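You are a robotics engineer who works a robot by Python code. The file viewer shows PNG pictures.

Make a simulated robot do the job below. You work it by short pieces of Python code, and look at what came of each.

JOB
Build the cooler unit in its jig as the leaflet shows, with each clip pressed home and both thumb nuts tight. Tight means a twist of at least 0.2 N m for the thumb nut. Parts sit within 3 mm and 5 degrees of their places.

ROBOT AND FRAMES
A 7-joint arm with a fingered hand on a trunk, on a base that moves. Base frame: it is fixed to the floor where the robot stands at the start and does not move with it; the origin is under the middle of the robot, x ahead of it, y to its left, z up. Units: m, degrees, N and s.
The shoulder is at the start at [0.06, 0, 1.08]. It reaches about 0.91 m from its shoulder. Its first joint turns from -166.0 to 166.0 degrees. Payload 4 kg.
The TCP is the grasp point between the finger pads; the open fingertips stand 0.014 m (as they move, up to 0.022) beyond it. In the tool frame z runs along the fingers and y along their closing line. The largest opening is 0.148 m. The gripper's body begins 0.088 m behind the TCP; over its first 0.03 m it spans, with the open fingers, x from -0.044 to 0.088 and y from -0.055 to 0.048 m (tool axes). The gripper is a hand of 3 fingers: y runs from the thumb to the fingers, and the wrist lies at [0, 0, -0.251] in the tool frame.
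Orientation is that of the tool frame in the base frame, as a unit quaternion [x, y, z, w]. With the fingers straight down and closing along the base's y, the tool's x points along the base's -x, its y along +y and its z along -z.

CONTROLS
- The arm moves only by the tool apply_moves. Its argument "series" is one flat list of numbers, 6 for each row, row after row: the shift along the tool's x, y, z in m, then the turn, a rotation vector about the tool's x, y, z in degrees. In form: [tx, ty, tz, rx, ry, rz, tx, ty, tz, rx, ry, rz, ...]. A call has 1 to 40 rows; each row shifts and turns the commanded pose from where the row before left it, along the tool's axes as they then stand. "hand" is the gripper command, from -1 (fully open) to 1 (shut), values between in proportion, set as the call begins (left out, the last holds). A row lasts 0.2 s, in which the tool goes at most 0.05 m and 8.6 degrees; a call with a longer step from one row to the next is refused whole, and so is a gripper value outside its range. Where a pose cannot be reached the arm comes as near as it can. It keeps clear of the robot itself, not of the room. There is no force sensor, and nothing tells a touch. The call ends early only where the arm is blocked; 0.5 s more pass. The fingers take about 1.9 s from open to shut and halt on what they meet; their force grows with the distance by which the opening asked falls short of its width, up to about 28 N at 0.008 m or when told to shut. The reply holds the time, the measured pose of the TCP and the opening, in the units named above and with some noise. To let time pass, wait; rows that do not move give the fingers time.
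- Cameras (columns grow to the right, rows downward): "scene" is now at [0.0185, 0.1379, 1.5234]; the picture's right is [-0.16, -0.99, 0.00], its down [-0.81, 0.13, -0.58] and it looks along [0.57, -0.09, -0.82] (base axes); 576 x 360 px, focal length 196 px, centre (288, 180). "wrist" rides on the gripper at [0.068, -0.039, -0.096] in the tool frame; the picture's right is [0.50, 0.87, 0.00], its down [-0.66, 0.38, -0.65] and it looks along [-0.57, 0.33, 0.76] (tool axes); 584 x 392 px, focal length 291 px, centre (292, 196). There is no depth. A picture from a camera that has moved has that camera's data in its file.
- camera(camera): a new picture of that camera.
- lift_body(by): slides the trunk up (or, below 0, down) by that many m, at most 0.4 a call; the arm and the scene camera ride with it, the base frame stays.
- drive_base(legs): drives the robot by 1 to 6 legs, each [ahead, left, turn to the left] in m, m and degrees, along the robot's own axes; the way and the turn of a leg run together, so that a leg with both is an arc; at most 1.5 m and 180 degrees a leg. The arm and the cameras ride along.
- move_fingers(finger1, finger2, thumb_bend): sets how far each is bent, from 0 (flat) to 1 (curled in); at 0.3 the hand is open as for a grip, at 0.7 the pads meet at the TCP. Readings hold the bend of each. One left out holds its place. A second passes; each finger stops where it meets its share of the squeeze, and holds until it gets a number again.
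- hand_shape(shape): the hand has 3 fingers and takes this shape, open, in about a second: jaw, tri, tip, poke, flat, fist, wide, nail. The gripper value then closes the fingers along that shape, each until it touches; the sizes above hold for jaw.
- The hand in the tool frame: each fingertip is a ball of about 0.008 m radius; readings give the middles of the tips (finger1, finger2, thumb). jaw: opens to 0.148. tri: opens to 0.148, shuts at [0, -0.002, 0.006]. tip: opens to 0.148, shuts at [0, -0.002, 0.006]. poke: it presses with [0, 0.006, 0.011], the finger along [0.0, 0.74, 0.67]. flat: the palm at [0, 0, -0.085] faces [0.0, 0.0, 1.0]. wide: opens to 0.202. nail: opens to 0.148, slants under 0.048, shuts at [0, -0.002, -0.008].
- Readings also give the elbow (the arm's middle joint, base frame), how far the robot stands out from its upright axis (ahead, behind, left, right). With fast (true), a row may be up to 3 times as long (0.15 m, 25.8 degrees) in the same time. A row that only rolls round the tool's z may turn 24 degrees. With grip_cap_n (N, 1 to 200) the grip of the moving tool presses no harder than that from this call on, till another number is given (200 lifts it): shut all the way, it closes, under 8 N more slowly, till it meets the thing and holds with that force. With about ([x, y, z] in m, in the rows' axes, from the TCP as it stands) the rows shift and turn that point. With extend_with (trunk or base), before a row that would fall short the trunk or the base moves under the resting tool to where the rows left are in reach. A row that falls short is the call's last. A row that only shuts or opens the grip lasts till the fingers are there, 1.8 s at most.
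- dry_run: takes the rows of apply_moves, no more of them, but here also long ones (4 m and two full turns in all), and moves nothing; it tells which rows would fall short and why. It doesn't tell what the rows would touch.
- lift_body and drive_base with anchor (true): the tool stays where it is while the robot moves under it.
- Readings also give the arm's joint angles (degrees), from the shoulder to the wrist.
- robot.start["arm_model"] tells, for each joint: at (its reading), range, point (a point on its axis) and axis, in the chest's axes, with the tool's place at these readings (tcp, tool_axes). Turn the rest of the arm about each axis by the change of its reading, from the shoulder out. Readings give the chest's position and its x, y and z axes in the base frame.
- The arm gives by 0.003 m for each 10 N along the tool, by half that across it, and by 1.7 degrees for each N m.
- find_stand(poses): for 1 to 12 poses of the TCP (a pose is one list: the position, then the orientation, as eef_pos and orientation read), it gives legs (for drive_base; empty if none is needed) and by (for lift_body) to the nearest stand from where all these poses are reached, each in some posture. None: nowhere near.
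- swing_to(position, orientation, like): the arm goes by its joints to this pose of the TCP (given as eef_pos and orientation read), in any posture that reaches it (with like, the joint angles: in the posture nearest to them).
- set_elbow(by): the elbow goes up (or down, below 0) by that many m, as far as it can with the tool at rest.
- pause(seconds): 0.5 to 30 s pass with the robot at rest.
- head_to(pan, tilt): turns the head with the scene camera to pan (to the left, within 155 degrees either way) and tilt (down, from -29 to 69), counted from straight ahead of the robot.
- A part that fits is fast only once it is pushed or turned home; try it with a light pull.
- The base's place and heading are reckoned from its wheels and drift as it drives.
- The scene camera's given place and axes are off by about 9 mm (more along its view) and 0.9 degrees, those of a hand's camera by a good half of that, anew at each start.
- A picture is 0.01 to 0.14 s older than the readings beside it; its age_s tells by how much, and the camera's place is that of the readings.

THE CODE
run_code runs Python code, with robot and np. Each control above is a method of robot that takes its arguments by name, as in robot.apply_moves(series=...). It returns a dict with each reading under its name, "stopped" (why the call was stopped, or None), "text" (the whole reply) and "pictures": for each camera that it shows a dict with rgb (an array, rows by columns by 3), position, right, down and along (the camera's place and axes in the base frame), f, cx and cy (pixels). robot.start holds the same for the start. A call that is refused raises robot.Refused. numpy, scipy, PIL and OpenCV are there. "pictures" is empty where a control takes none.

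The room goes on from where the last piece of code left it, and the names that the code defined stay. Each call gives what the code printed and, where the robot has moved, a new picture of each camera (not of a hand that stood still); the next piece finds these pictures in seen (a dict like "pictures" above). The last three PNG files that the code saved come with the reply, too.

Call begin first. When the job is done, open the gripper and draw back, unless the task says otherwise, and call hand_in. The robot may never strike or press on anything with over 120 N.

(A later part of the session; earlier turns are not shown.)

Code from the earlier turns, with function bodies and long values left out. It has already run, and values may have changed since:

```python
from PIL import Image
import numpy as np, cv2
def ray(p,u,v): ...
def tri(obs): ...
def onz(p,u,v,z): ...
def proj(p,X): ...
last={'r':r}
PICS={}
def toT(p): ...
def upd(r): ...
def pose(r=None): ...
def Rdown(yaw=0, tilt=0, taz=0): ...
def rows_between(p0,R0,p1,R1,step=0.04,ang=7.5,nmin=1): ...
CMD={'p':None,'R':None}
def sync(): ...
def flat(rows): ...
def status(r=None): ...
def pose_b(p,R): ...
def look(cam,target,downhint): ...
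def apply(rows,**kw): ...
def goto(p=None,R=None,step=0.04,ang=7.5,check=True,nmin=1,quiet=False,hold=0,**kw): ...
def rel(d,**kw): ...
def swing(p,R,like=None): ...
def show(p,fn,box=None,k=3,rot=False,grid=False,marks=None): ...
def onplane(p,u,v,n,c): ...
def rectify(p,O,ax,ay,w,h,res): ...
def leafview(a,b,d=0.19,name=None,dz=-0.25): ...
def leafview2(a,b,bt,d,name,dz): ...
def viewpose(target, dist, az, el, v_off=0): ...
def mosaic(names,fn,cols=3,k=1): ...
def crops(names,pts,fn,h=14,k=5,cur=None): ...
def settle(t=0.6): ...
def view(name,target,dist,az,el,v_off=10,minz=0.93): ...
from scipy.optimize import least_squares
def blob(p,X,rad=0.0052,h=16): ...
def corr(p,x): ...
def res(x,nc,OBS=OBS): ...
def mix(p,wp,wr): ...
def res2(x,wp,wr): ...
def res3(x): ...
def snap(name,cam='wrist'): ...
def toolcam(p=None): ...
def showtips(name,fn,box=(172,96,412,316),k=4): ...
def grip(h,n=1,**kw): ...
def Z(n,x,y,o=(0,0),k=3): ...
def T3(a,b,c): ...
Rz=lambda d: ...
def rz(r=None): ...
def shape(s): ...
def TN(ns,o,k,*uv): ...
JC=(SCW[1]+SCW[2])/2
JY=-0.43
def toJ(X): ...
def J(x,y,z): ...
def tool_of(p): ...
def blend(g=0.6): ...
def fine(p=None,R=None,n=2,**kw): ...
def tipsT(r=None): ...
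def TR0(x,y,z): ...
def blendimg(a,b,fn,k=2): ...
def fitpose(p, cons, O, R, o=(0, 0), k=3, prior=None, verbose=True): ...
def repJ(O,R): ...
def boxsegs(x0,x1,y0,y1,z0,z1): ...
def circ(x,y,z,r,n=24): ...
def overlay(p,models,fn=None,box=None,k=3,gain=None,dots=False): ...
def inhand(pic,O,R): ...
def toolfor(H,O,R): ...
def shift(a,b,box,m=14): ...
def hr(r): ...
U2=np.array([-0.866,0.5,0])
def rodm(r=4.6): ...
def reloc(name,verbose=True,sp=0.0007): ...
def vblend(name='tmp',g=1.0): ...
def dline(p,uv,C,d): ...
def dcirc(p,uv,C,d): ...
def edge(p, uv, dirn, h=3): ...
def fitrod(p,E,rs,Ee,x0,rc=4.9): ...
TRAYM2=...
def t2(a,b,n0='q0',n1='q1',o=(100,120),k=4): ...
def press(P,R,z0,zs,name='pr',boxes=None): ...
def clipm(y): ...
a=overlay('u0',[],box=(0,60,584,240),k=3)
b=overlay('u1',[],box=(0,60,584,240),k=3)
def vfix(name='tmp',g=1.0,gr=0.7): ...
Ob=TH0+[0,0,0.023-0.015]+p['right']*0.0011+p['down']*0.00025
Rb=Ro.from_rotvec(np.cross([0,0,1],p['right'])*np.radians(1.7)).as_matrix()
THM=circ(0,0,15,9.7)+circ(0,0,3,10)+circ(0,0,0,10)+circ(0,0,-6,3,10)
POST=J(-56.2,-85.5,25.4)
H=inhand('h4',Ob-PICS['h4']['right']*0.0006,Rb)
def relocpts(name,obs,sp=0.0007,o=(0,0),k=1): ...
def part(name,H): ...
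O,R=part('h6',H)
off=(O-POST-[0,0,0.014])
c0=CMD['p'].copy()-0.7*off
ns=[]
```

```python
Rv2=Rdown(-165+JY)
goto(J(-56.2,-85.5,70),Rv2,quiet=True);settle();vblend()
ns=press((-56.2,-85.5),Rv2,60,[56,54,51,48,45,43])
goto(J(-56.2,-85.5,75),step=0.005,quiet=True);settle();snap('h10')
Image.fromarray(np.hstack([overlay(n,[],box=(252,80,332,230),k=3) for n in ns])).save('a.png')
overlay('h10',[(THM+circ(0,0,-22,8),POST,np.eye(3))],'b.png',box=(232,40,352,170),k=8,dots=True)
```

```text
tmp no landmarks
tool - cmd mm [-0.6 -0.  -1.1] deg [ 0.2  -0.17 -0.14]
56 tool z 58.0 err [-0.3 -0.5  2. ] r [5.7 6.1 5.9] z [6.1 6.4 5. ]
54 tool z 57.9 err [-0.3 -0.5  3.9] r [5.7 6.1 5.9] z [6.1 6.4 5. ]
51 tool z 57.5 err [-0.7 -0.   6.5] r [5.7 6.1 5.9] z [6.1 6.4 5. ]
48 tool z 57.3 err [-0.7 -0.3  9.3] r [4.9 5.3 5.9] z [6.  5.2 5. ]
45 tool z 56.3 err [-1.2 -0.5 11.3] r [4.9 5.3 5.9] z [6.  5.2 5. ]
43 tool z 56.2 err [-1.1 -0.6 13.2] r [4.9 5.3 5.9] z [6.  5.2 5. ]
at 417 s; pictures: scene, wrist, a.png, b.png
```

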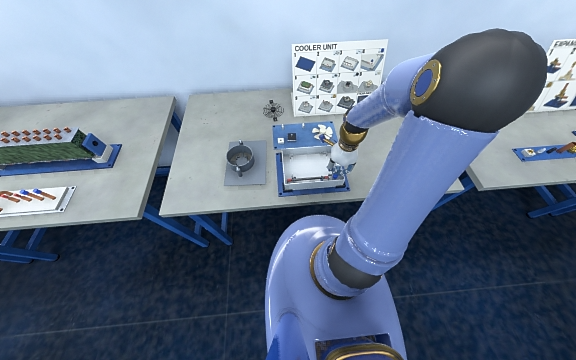

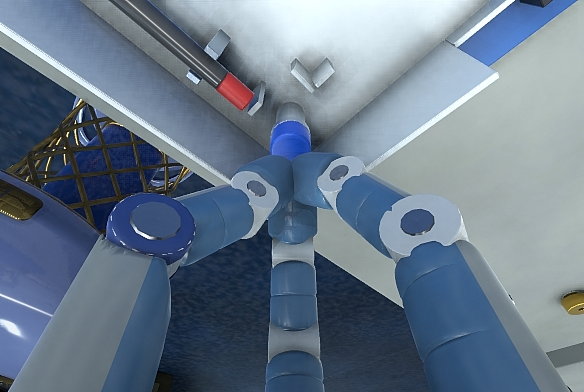

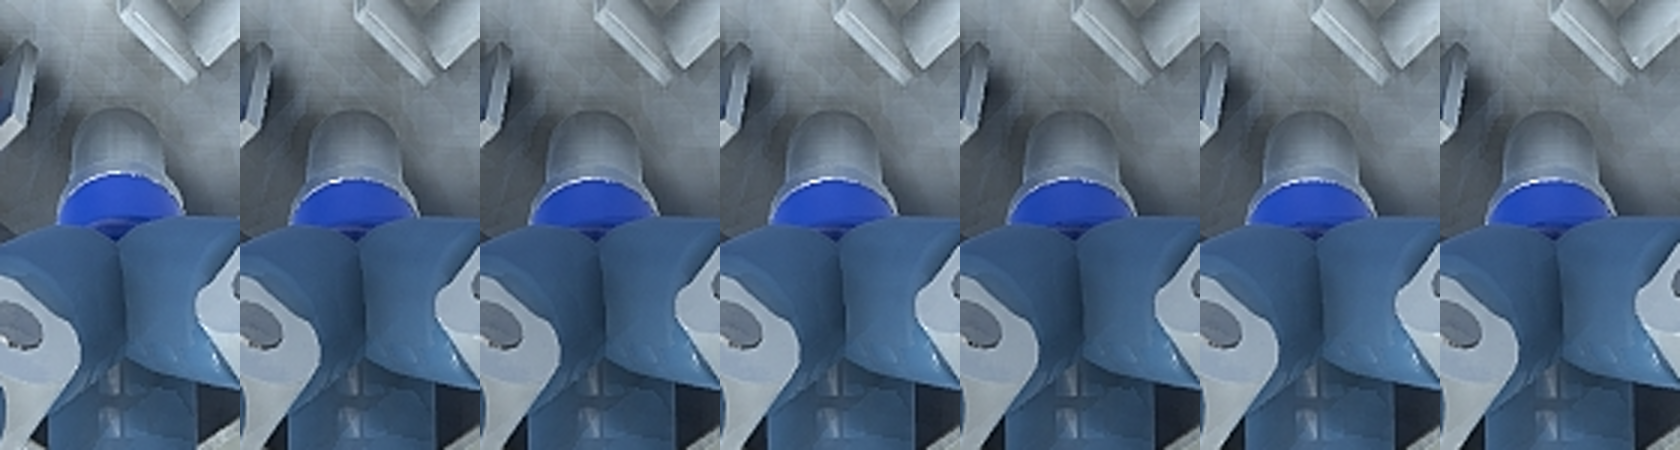

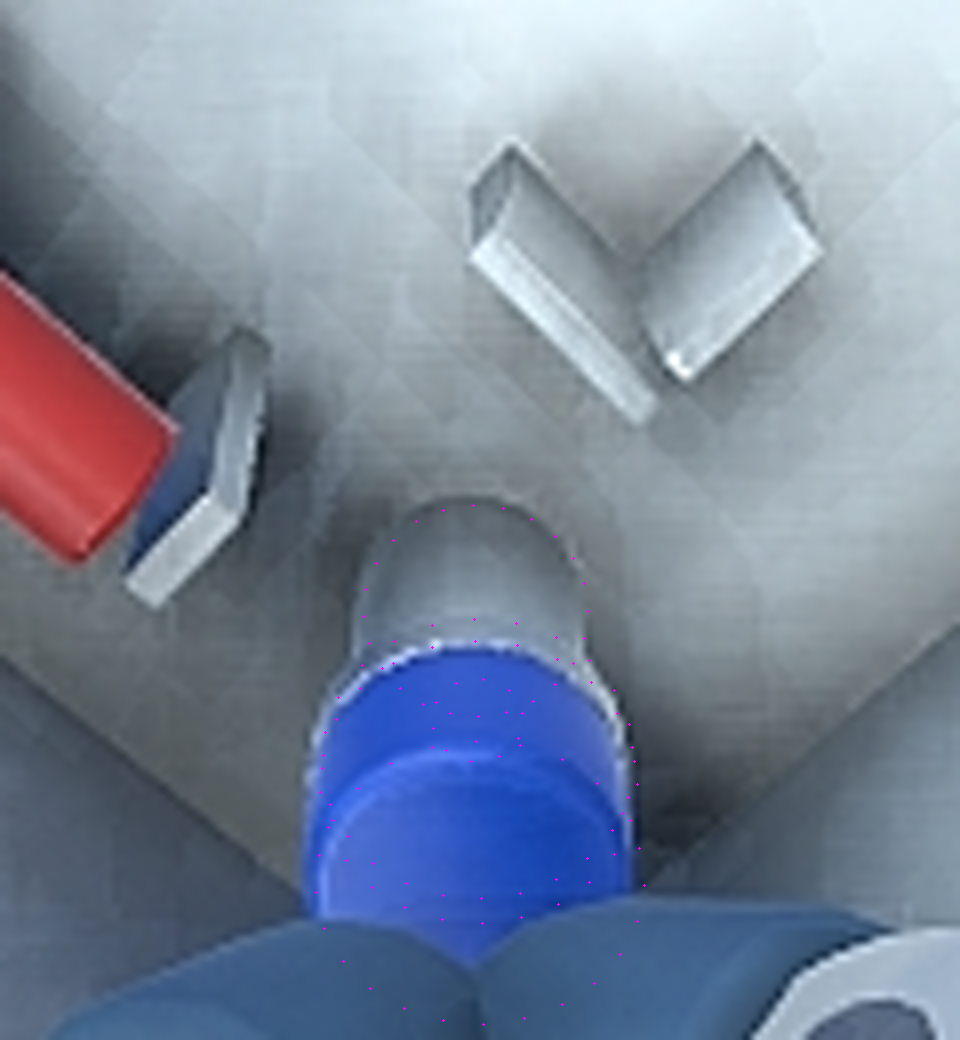

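```python
rel([0,0,0.03],quiet=True);grip(hr(40))
view('h11',POST+[0,0,0.008],0.165,-165,36,v_off=0,minz=0.895)
a=overlay('h11',[(THM+circ(0,0,-22,8),POST,np.eye(3))],box=(252,140,332,240),k=9,dots=True)
view('h12',POST+[0,0,0.008],0.17,-100,36,v_off=0,minz=0.895)
b=overlay('h12',[(THM+circ(0,0,-22,8),POST,np.eye(3))],box=(252,140,332,240),k=9,dots=True)
Image.fromarray(np.hstack([a,b])).save('a.png')
```

```text
Traceback (most recent call last):
  File "code63", line 3, in <module>
    view('h11',POST+[0,0,0.008],0.165,-165,36,v_off=0,minz=0.895)
    ~~~~^^^^^^^^^^^^^^^^^^^^^^^^^^^^^^^^^^^^^^^^^^^^^^^^^^^^^^^^^
  File "code15", line 16, in view
    assert tips[:,2].min()>minz,tips
           ^^^^^^^^^^^^^^^^^^^^
AssertionError: [[ 0.5584 -0.093   0.8728]
 [ 0.4924 -0.0747  0.8858]
 [ 0.5405 -0.0253  0.8712]]
at 419 s; pictures: scene, wrist
```

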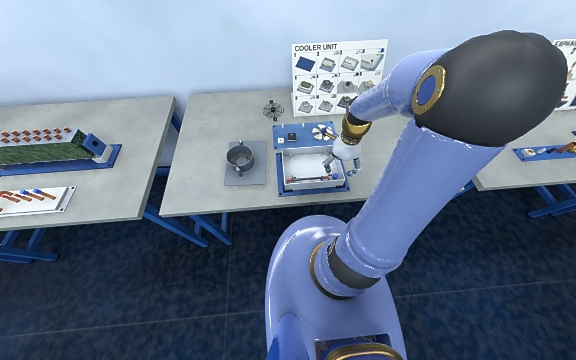

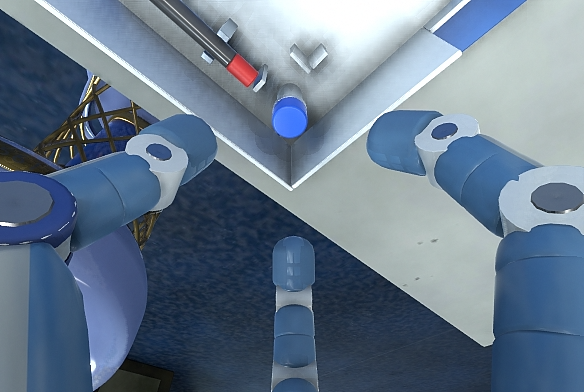

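```python
out=[]
for n,az in (('h11',-170),('h12',-100)):
    p=view(n,POST+[0,0,0.008],0.19,az,30,v_off=14,minz=0.895);u,v=proj(p,POST)
    out.append(overlay(n,[(THM+circ(0,0,-22,8),POST,np.eye(3))],box=(252,80,332,160),k=10,dots=True))
Image.fromarray(np.hstack(out)).save('a.png')
```

```text
at 424 s; pictures: scene, wrist, a.png
```

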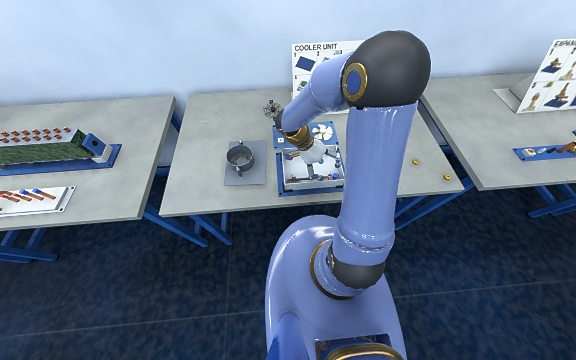

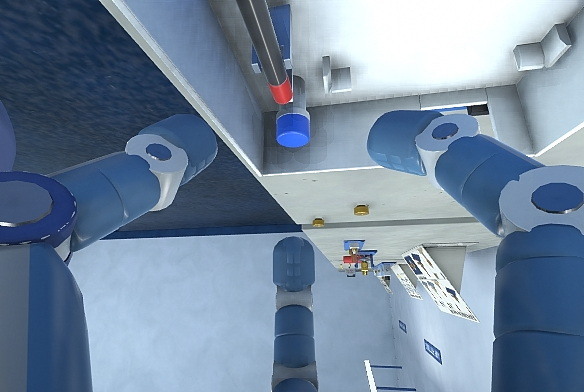

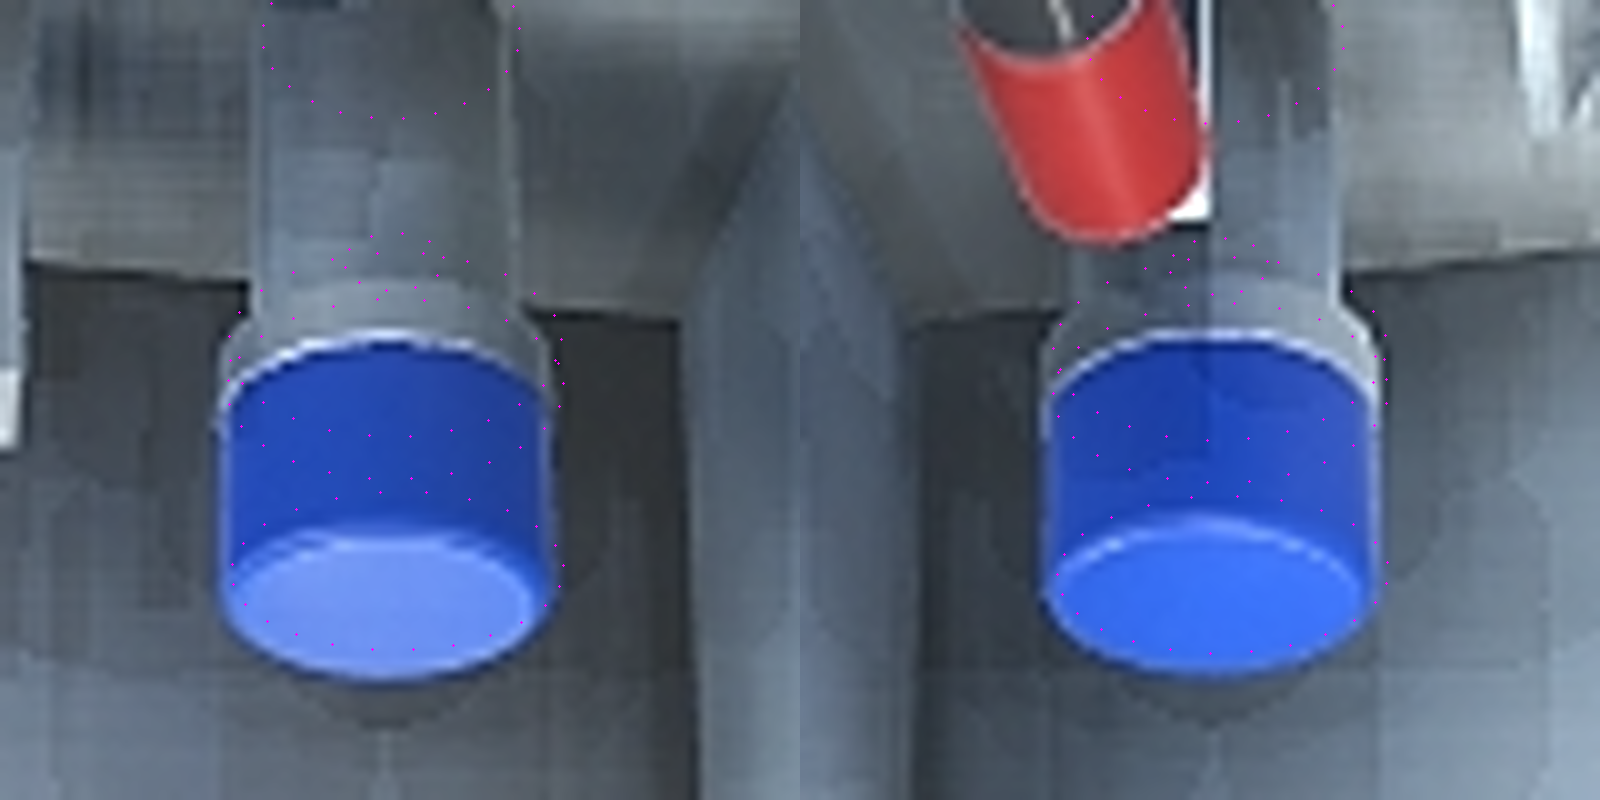

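```python
TRAYM3=boxsegs(-82.5,82.5,-112.5,112.5,3,51)+TRAYM2+circ(-56,-86,3,8)
overlay('h12',[(TRAYM3,JC+[0,0.0005,0],Rz(JY)),(THM,POST,np.eye(3))],'a.png',box=(190,0,584,200),k=4,dots=True)
overlay('h11',[(TRAYM3,JC+[0,0.0005,0],Rz(JY)),(THM,POST,np.eye(3))],'b.png',box=(100,0,494,200),k=4,dots=True)
print(tool_of('h12')[0]-PICS['h12']['cmd'][0],tool_of('h11')[0]-PICS['h11']['cmd'][0]);print(last['r']['text'])
```

```text
[-0.0007  0.0004  0.0003] [-0.0002 -0.0006  0.0002]
t: 424.5
eef_pos: [0.4925, 0.114, 0.9186]
orientation: [0.806, 0.52, -0.13, 0.252]
grip_width: 0.0644
shape: jaw
bend: [0.53, 0.53, 0.53]
fingertips: [[0.0346, 0.0205, 0.0054], [-0.0351, 0.0206, 0.0061], [0.0001, -0.0405, 0.007]]
joint angles: [3.1, 24.3, 22.7, 123.1, -43.7, 61.5, 90.2]
elbow: [0.3265, 0.0967, 1.3711]
trunk travel left (down, up): [-0.515, 0.075]
robot x, y, heading: [0.1084, 0.0307, 16.0]
stands out: [0.476, 0.345, 0.328, 0.301]
chest position: [0.1057, 0.0302, 1.0798]
chest axes: [[0.9615, 0.2749, -0.0001], [-0.2749, 0.9615, -0.0001], [0.0, 0.0001, 1.0]]
head pan, tilt: [-5.0, 60.1]
at 424 s; pictures: a.png, b.png
```

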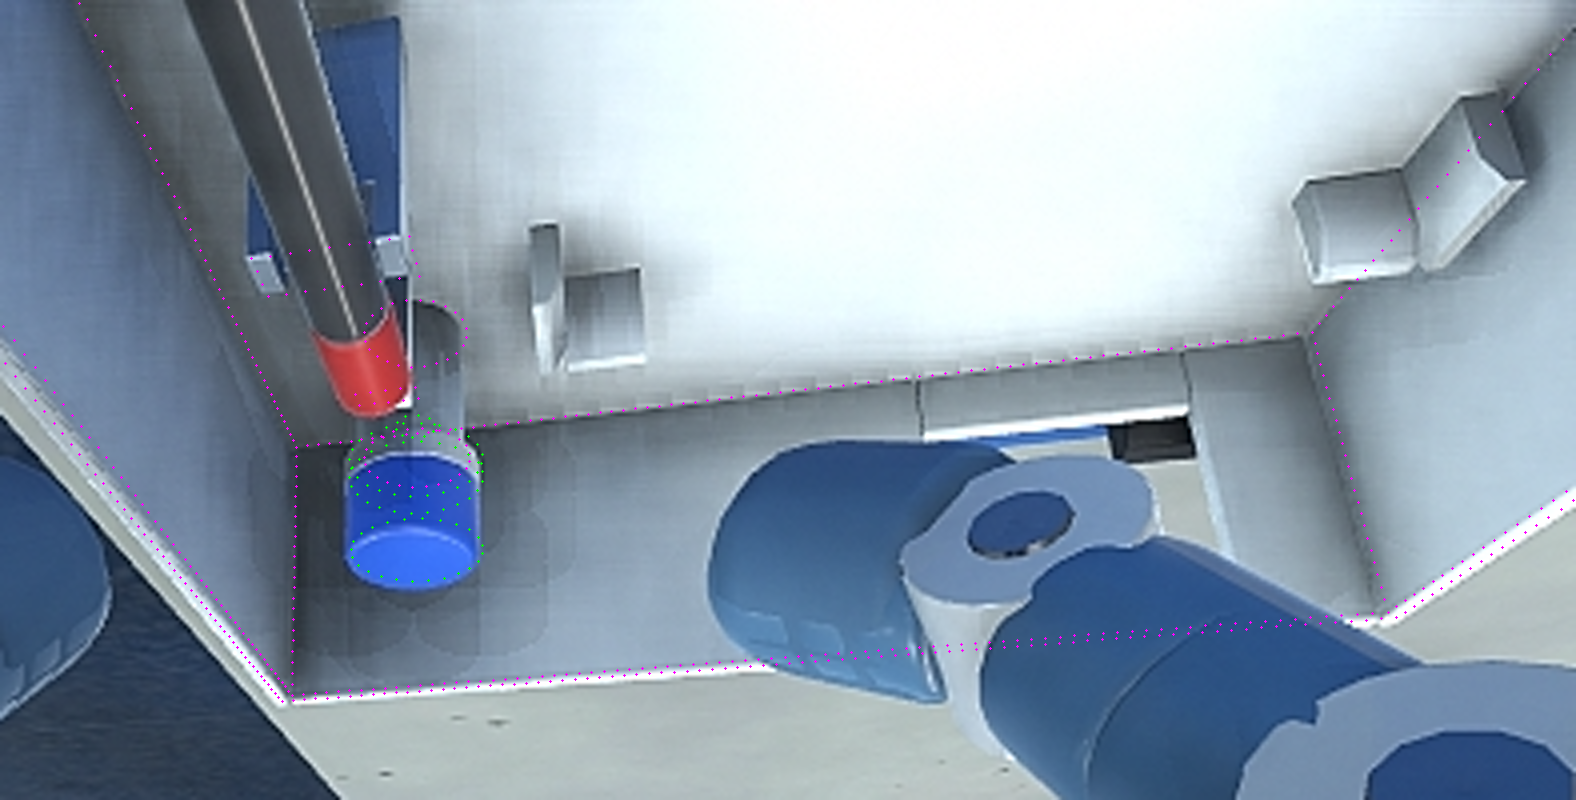

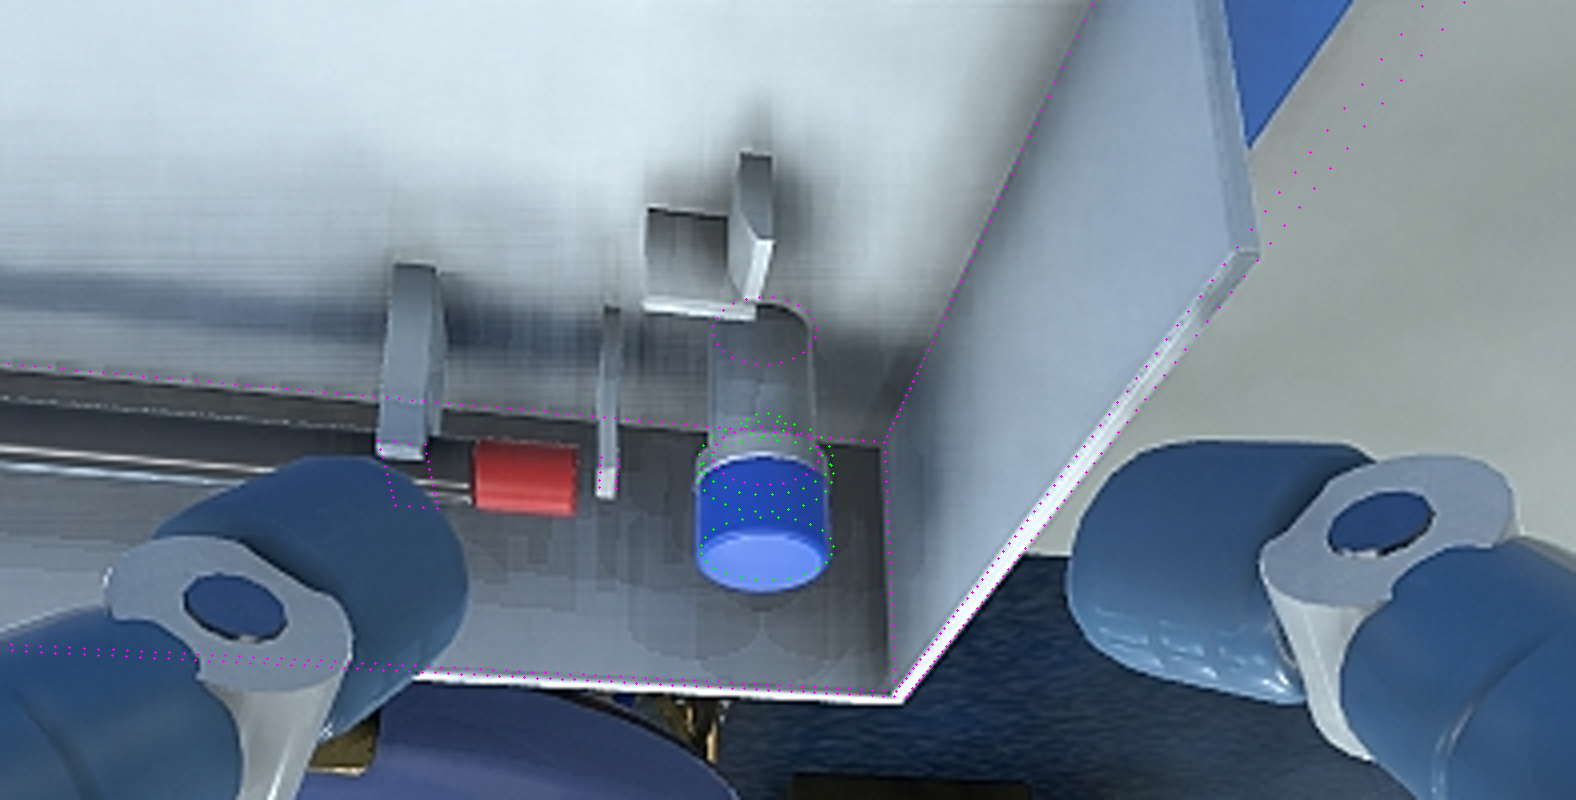

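```python
def rodsil(p,C,d,r=4.5,L=66):
    n=np.cross(d,C-p['position']);n/=np.linalg.norm(n)
    return [((C+s*n*r/1000-d*L/1000)*1000,(C+s*n*r/1000+d*L/1000)*1000) for s in(-1,1)]
d=Rz(JY)@np.array([0,1.,0])
def rod_h(name):
    # height of the rod at each clip over the front ear's top, from the picture alone
    p=PICS[name];res=[]
    for y in (-34.3,75.5):
        e0=J(-63.4,y,32.6);uv=proj(p,e0)
        if not(12<uv[0]<572): res.append(None);continue
        res.append(uv)
    return res
out=[]
for n in ['q0','pr35','pr50','pr47','pr38','after','q2']:
    p=PICS[n];row=[]
    for y in (-34.3,75.5):
        u,v=proj(p,J(-56.4,y,31.3));u=min(max(u,40),544)
        c=overlay(p,[(rodsil(p,J(-56.4,20.5,31.3),d),np.zeros(3),np.eye(3)),(boxsegs(-64.9,-61.9,y-3,y+3,32.6,32.6),JC,Rz(JY))],box=(int(u)-40,int(v)-24,int(u)+40,int(v)+16),k=5,dots=True)
        cv2.putText(c,n,(2,12),0,0.5,(255,255,0),1);row.append(c)
    out.append(np.hstack(row))
Image.fromarray(np.vstack(out)).save('a.png')
```

```text
at 424 s; pictures: a.png
```

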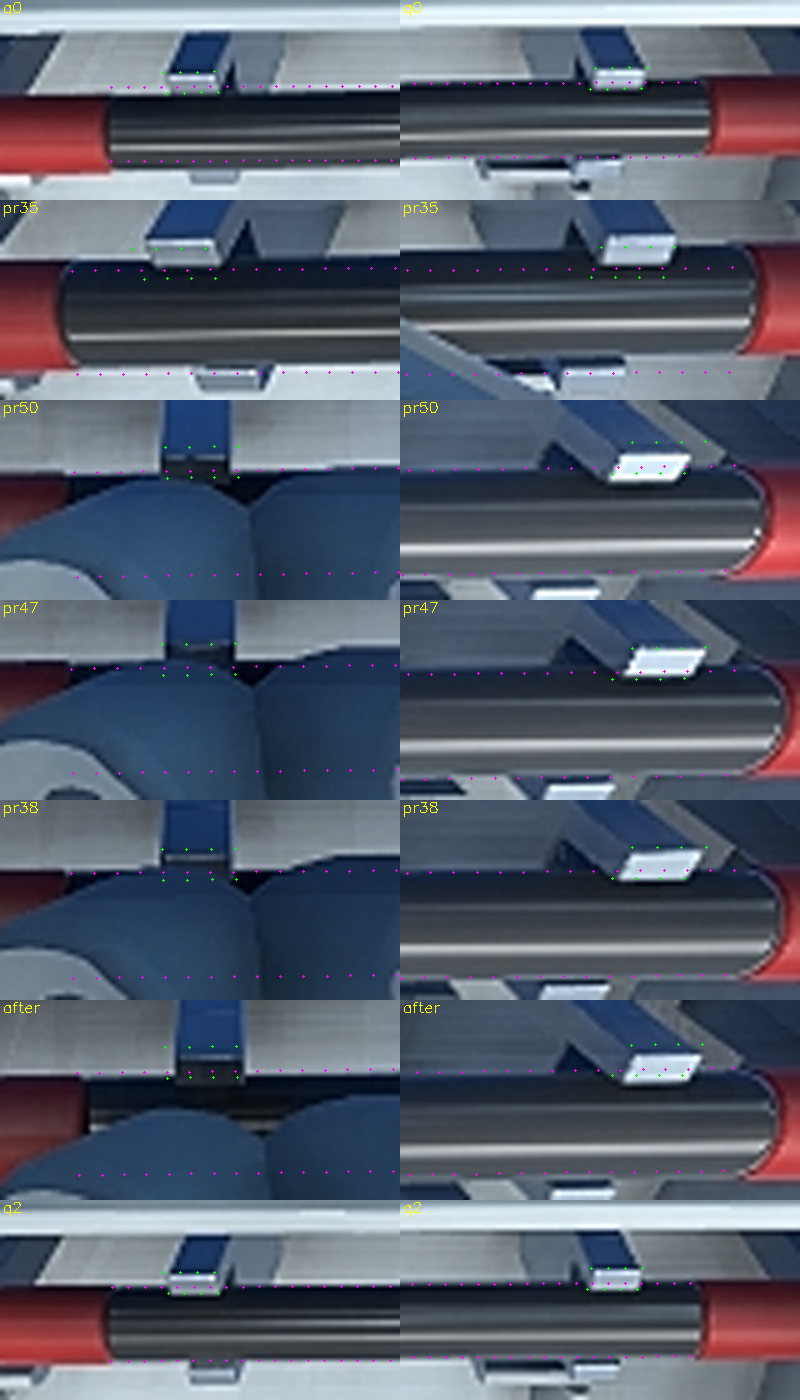

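```python
def fingers(f1=None,f2=None,th=None):
    kw={}
    if f1 is not None: kw['finger1']=float(f1)
    if f2 is not None: kw['finger2']=float(f2)
    if th is not None: kw['thumb_bend']=float(th)
    return upd(robot.move_fingers(**kw))
R2=Rdown(-165+JY,15,-135+JY);g2=-U2*0.0098+np.array([0,0,0.006])
goto(J(-56.2,-85.5,95)-R2@g2,R2,quiet=True)
robot.apply_moves(series=[0]*6,grip_cap_n=10)
fingers(0.595,0.3,0.595);settle();print(rz(),last['r']['fingertips'])
goto(J(-56.2,-85.5,58)-R2@g2,R2,step=0.01,quiet=True);settle();vblend('v0');print([toJ(t) for t in tipsT()])
show('v0','a.png',k=2,marks=[J(-56.2,-85.5,42.4)])
```

```text
r [29.4 63.7 29.3] z [5.7 6.9 5.9] [[0.0252, 0.0151, 0.0057], [-0.055, 0.0322, 0.0069], [0.0003, -0.0293, 0.0059]]
v0 no landmarks
tool - cmd mm [-0.3  1.3  0.5] deg [ 0.17 -0.06 -0.17]
[array([-34.9, -99.7,  56.5]), array([-115.3, -143.8,   77.6]), array([-71.2, -65.4,  56.8])]
at 430 s; pictures: scene, wrist, a.png
```

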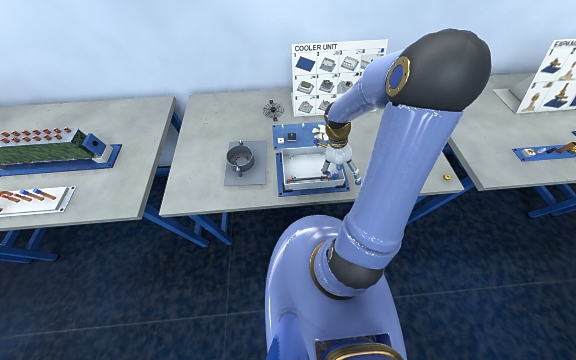

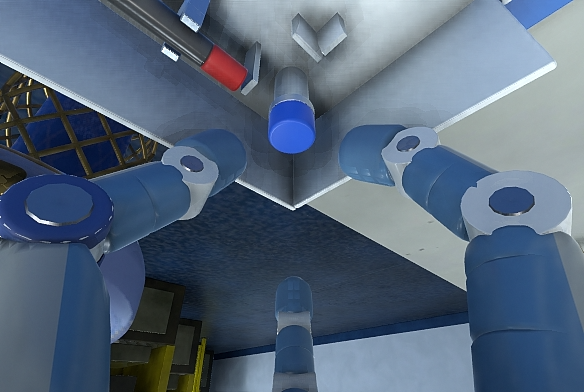

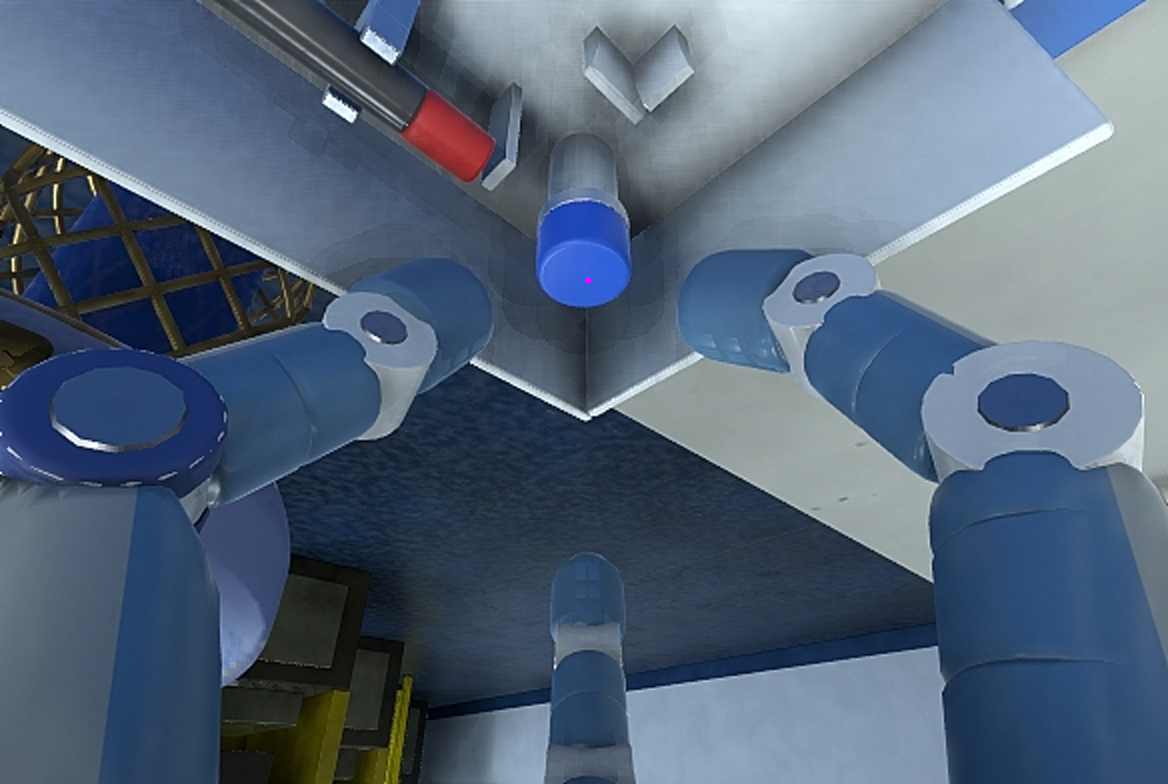

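```python
fingers(0.62,0.3,0.62);settle();print(rz())
goto(J(-56.0,-85.3,37.5)-R2@g2,R2,step=0.005,quiet=True);settle();vblend('v1');print([toJ(t) for t in tipsT()])
fingers(0.68,None,0.68);settle();print(rz());snap('v2')
rel([0,0,0.004],step=0.002);settle();print(rz());snap('v3')
Image.fromarray(np.hstack([overlay(n,[],box=(222,50,362,240),k=4) for n in ('v1','v2','v3')])).save('a.png')
for nm,bx in [('bracket',(290,50,350,105)),('cap',(275,165,310,205)),('nut',(545,285,580,330)),('redcap',(190,90,240,130))]: print(nm,shift('v2','v3',bx))
```

```text
r [23.1 81.8 22.8] z [6.  5.9 6.3]
v1 no landmarks
tool - cmd mm [-1.2  0.7  0.7] deg [ 0.15 -0.14 -0.15]
[array([-41.8, -96.9,  37.6]), array([-119.4, -147.1,   61.6]), array([-70.8, -69.2,  37.5])]
r [22.3 81.8 10.8] z [9.6 5.9 6. ]
t 436 p [ 0.491  -0.0781  0.8779] z-axis [-0.181 -0.18  -0.967] yaw -164.7 grip 0.0155 bend [0.6, 0.3, 0.69] | err mm [-1.4  0.8  0.1] deg [ 0.1 -0.2 -0. ]
r [23.6 81.8  9.9] z [9.7 5.9 6. ]
bracket [-3.0, -7.0, 0.97]
cap [4.6, 0.1, 0.91]
nut [1.0, -3.5, 0.88]
redcap [-0.4, -8.0, 0.88]
at 437 s; pictures: scene, wrist, a.png
```

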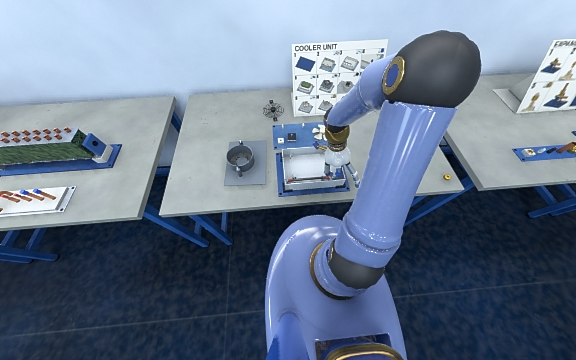

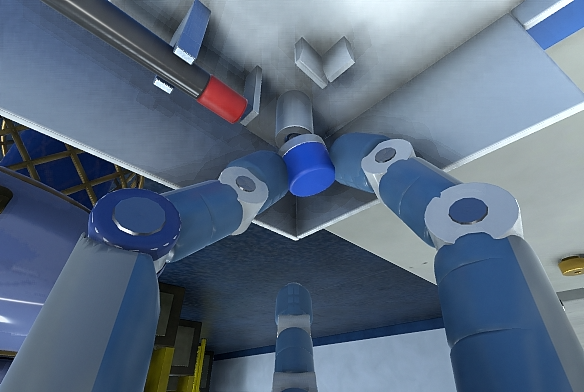

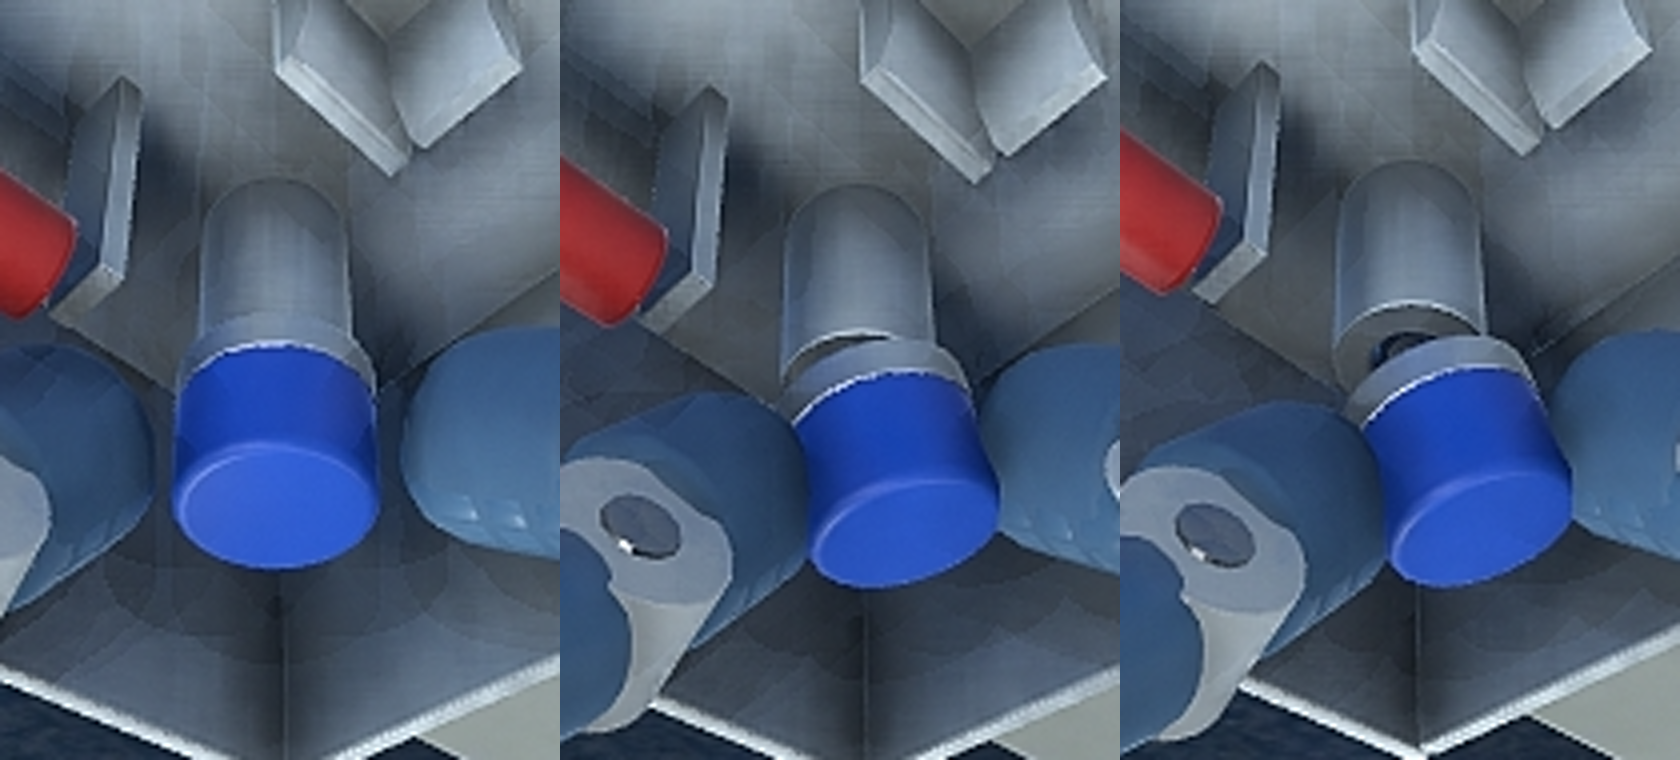

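```python
rel([0,0,-0.0055],step=0.002);settle();print(rz());snap('v4')
fingers(None,None,0.62);settle();print(rz());snap('v5')
fingers(0.615,None,0.615);settle();print(rz());snap('v6')
Image.fromarray(np.hstack([overlay(n,[],box=(222,50,362,240),k=4) for n in ('v4','v5','v6')])).save('a.png')
```

```text
t 438 p [ 0.4919 -0.0771  0.8746] z-axis [-0.181 -0.178 -0.967] yaw -164.7 grip 0.0153 bend [0.6, 0.3, 0.68] | err mm [-0.5  1.8  2.3] deg [ 0.2 -0.2 -0.1]
r [23.6 81.8  8.8] z [9.7 5.9 5.3]
r [23.6 81.8 23. ] z [9.7 5.9 5.9]
r [24.  81.8 25.8] z [5.5 5.9 6.5]
at 442 s; pictures: scene, wrist, a.png
```

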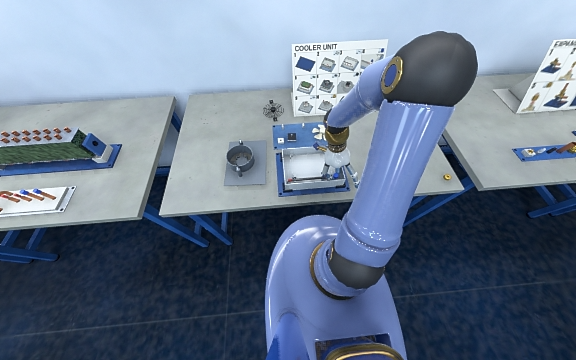

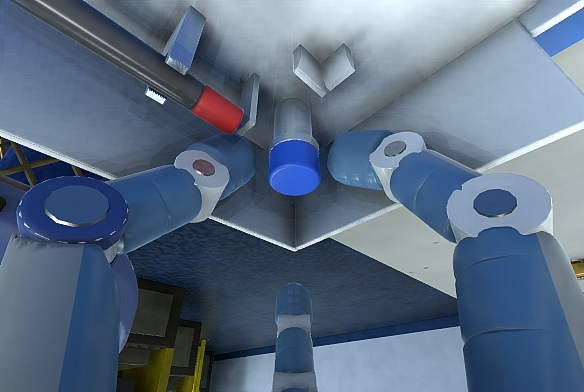

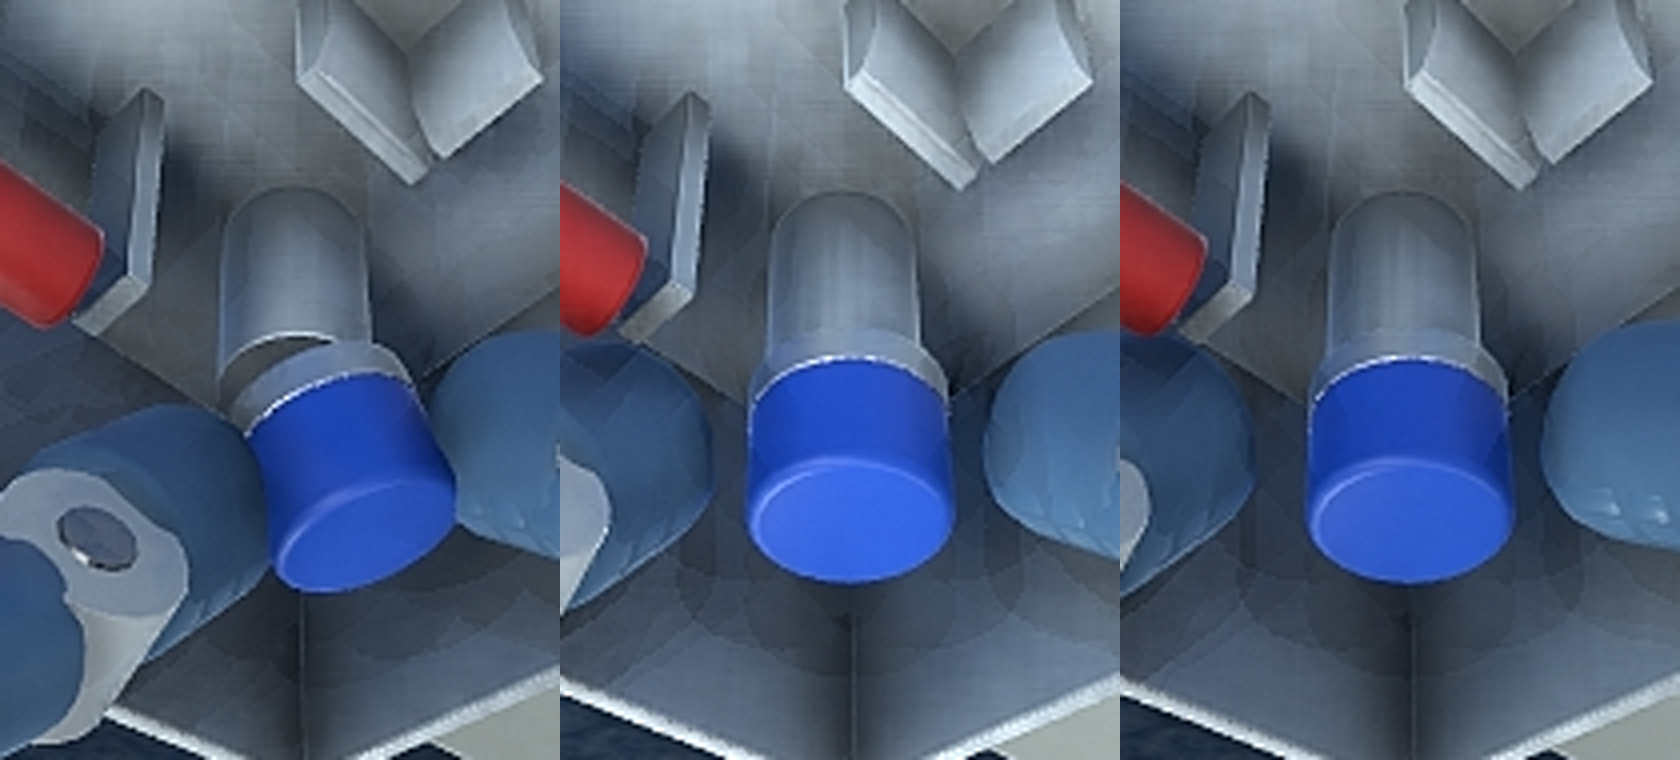

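```python
rel([0,0,0.04],step=0.01,quiet=True);settle();snap('w0')
shape('jaw');grip(1,grip_cap_n=200)
goto(J(-56.2,-85.5,75),Rv2,quiet=True);settle();snap('w1')
ns=press((-56.0,-85.3),Rv2,60,[56,52,48,45],name='tq')
settle(1.0)
goto(J(-56.2,-85.5,75),step=0.005,quiet=True);settle();snap('w2')
for nm,bx in [('bracket',(285,50,340,100)),('cap',(268,110,314,152)),('redcap',(215,70,260,115))]: print(nm,shift('w1','w2',bx))
Image.fromarray(np.hstack([overlay(n,[],box=(242,50,342,170),k=8) for n in ('w1','w2')])).save('a.png')
```

```text
56 tool z 57.3 err [ 0.1 -0.1  1.3] r [6.  5.3 6.1] z [6.6 5.2 5. ]
52 tool z 57.6 err [-0.7  0.2  5.6] r [6.  5.5 6.1] z [6.6 5.7 5. ]
48 tool z 56.7 err [-0.4 -0.3  8.7] r [4.7 5.5 6.1] z [5.7 5.7 5. ]
45 tool z 56.6 err [-0.3 -0.3 11.6] r [4.7 5.5 6.1] z [5.7 5.7 5. ]
bracket [-0.2, 0.1, 0.98]
cap [-0.9, 0.3, 0.89]
redcap [-0.2, 0.2, 0.96]
at 461 s; pictures: scene, wrist, a.png
```

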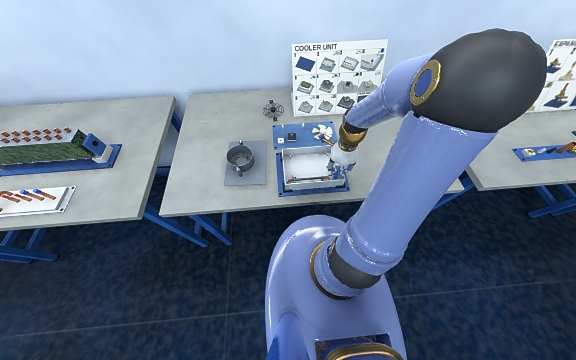

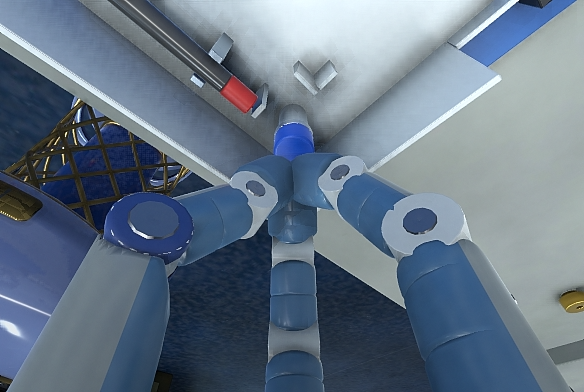

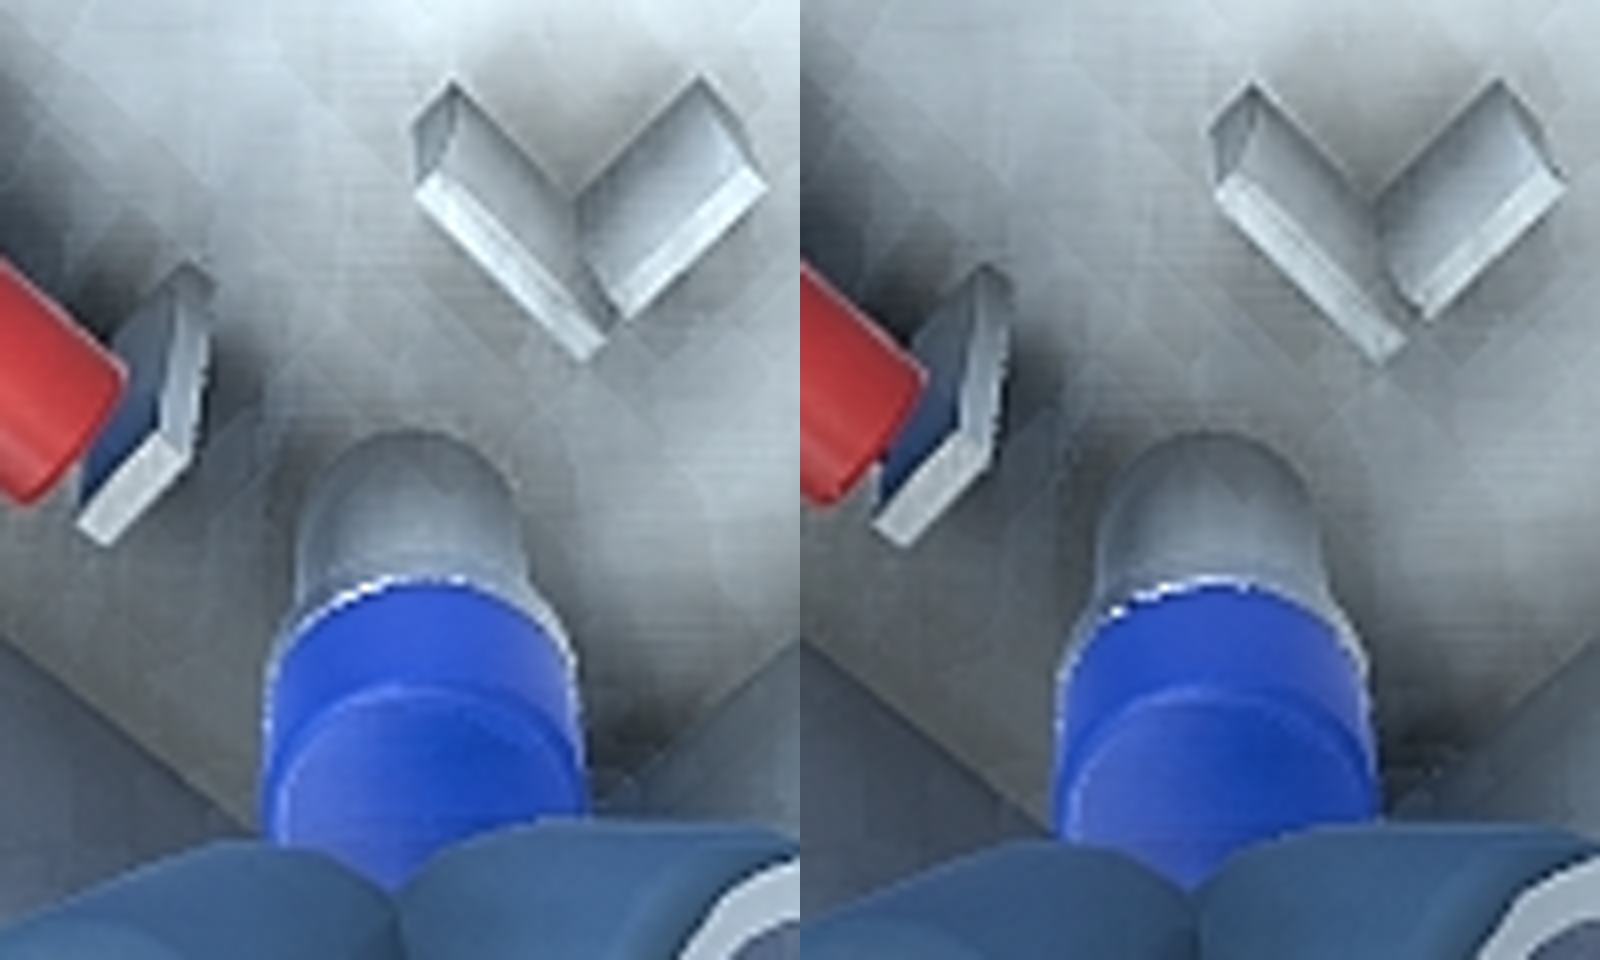

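```python
goto(J(-56.2,-85.5,85)-R2@g2,R2,quiet=True)
robot.apply_moves(series=[0]*6,grip_cap_n=10)
fingers(0.62,0.3,0.62);settle(1.5);print(rz())
P0=J(-55.6,-85.8,38)-R2@g2
goto(P0+[0,0,0.015],R2,step=0.008,quiet=True);goto(P0,R2,step=0.004,quiet=True);settle();snap('x0')
rt=PICS['x0']['right'];ns=['x0']
for s_ in (2,3,4,5):
    goto(P0+rt*s_/1000,quiet=True);settle(0.5);n='x%d'%s_;snap(n);ns.append(n)
    a=shift('x0',n,(290,50,350,100));b=shift('x0',n,(275,160,310,195));c=shift('x0',n,(545,285,580,330));print(s_,'bracket',a,'cap',b,'nut',c)
    if abs(b[0]-a[0]*1.3)>4: break
goto(P0,quiet=True);settle(0.5);snap('x9');ns.append('x9');print(shift('x0','x9',(290,50,350,100)),shift('x0','x9',(275,160,310,195)))
Image.fromarray(np.hstack([overlay(n,[],box=(242,80,342,210),k=3) for n in ns])).save('a.png')
```

```text
r [22.8 64.5 22.8] z [ 6.  13.2  5.8]
2 bracket [-5.0, -0.5, 0.96] cap [-4.9, 0.0, 0.99] nut [-0.0, -0.0, 1.0]
3 bracket [-8.9, -1.3, 0.96] cap [-8.6, -1.0, 0.97] nut [-0.1, -0.2, 0.99]
4 bracket [-10.3, 0.8, 0.95] cap [-10.1, 0.6, 0.92] nut [-0.1, -0.1, 1.0]
5 bracket [-10.7, -0.5, 0.95] cap [-10.3, -0.0, 0.97] nut [-0.1, -0.1, 1.0]
[-0.5, -1.5, 0.95] [-0.8, -0.8, 0.97]
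at 474 s; pictures: scene, wrist, a.png
```

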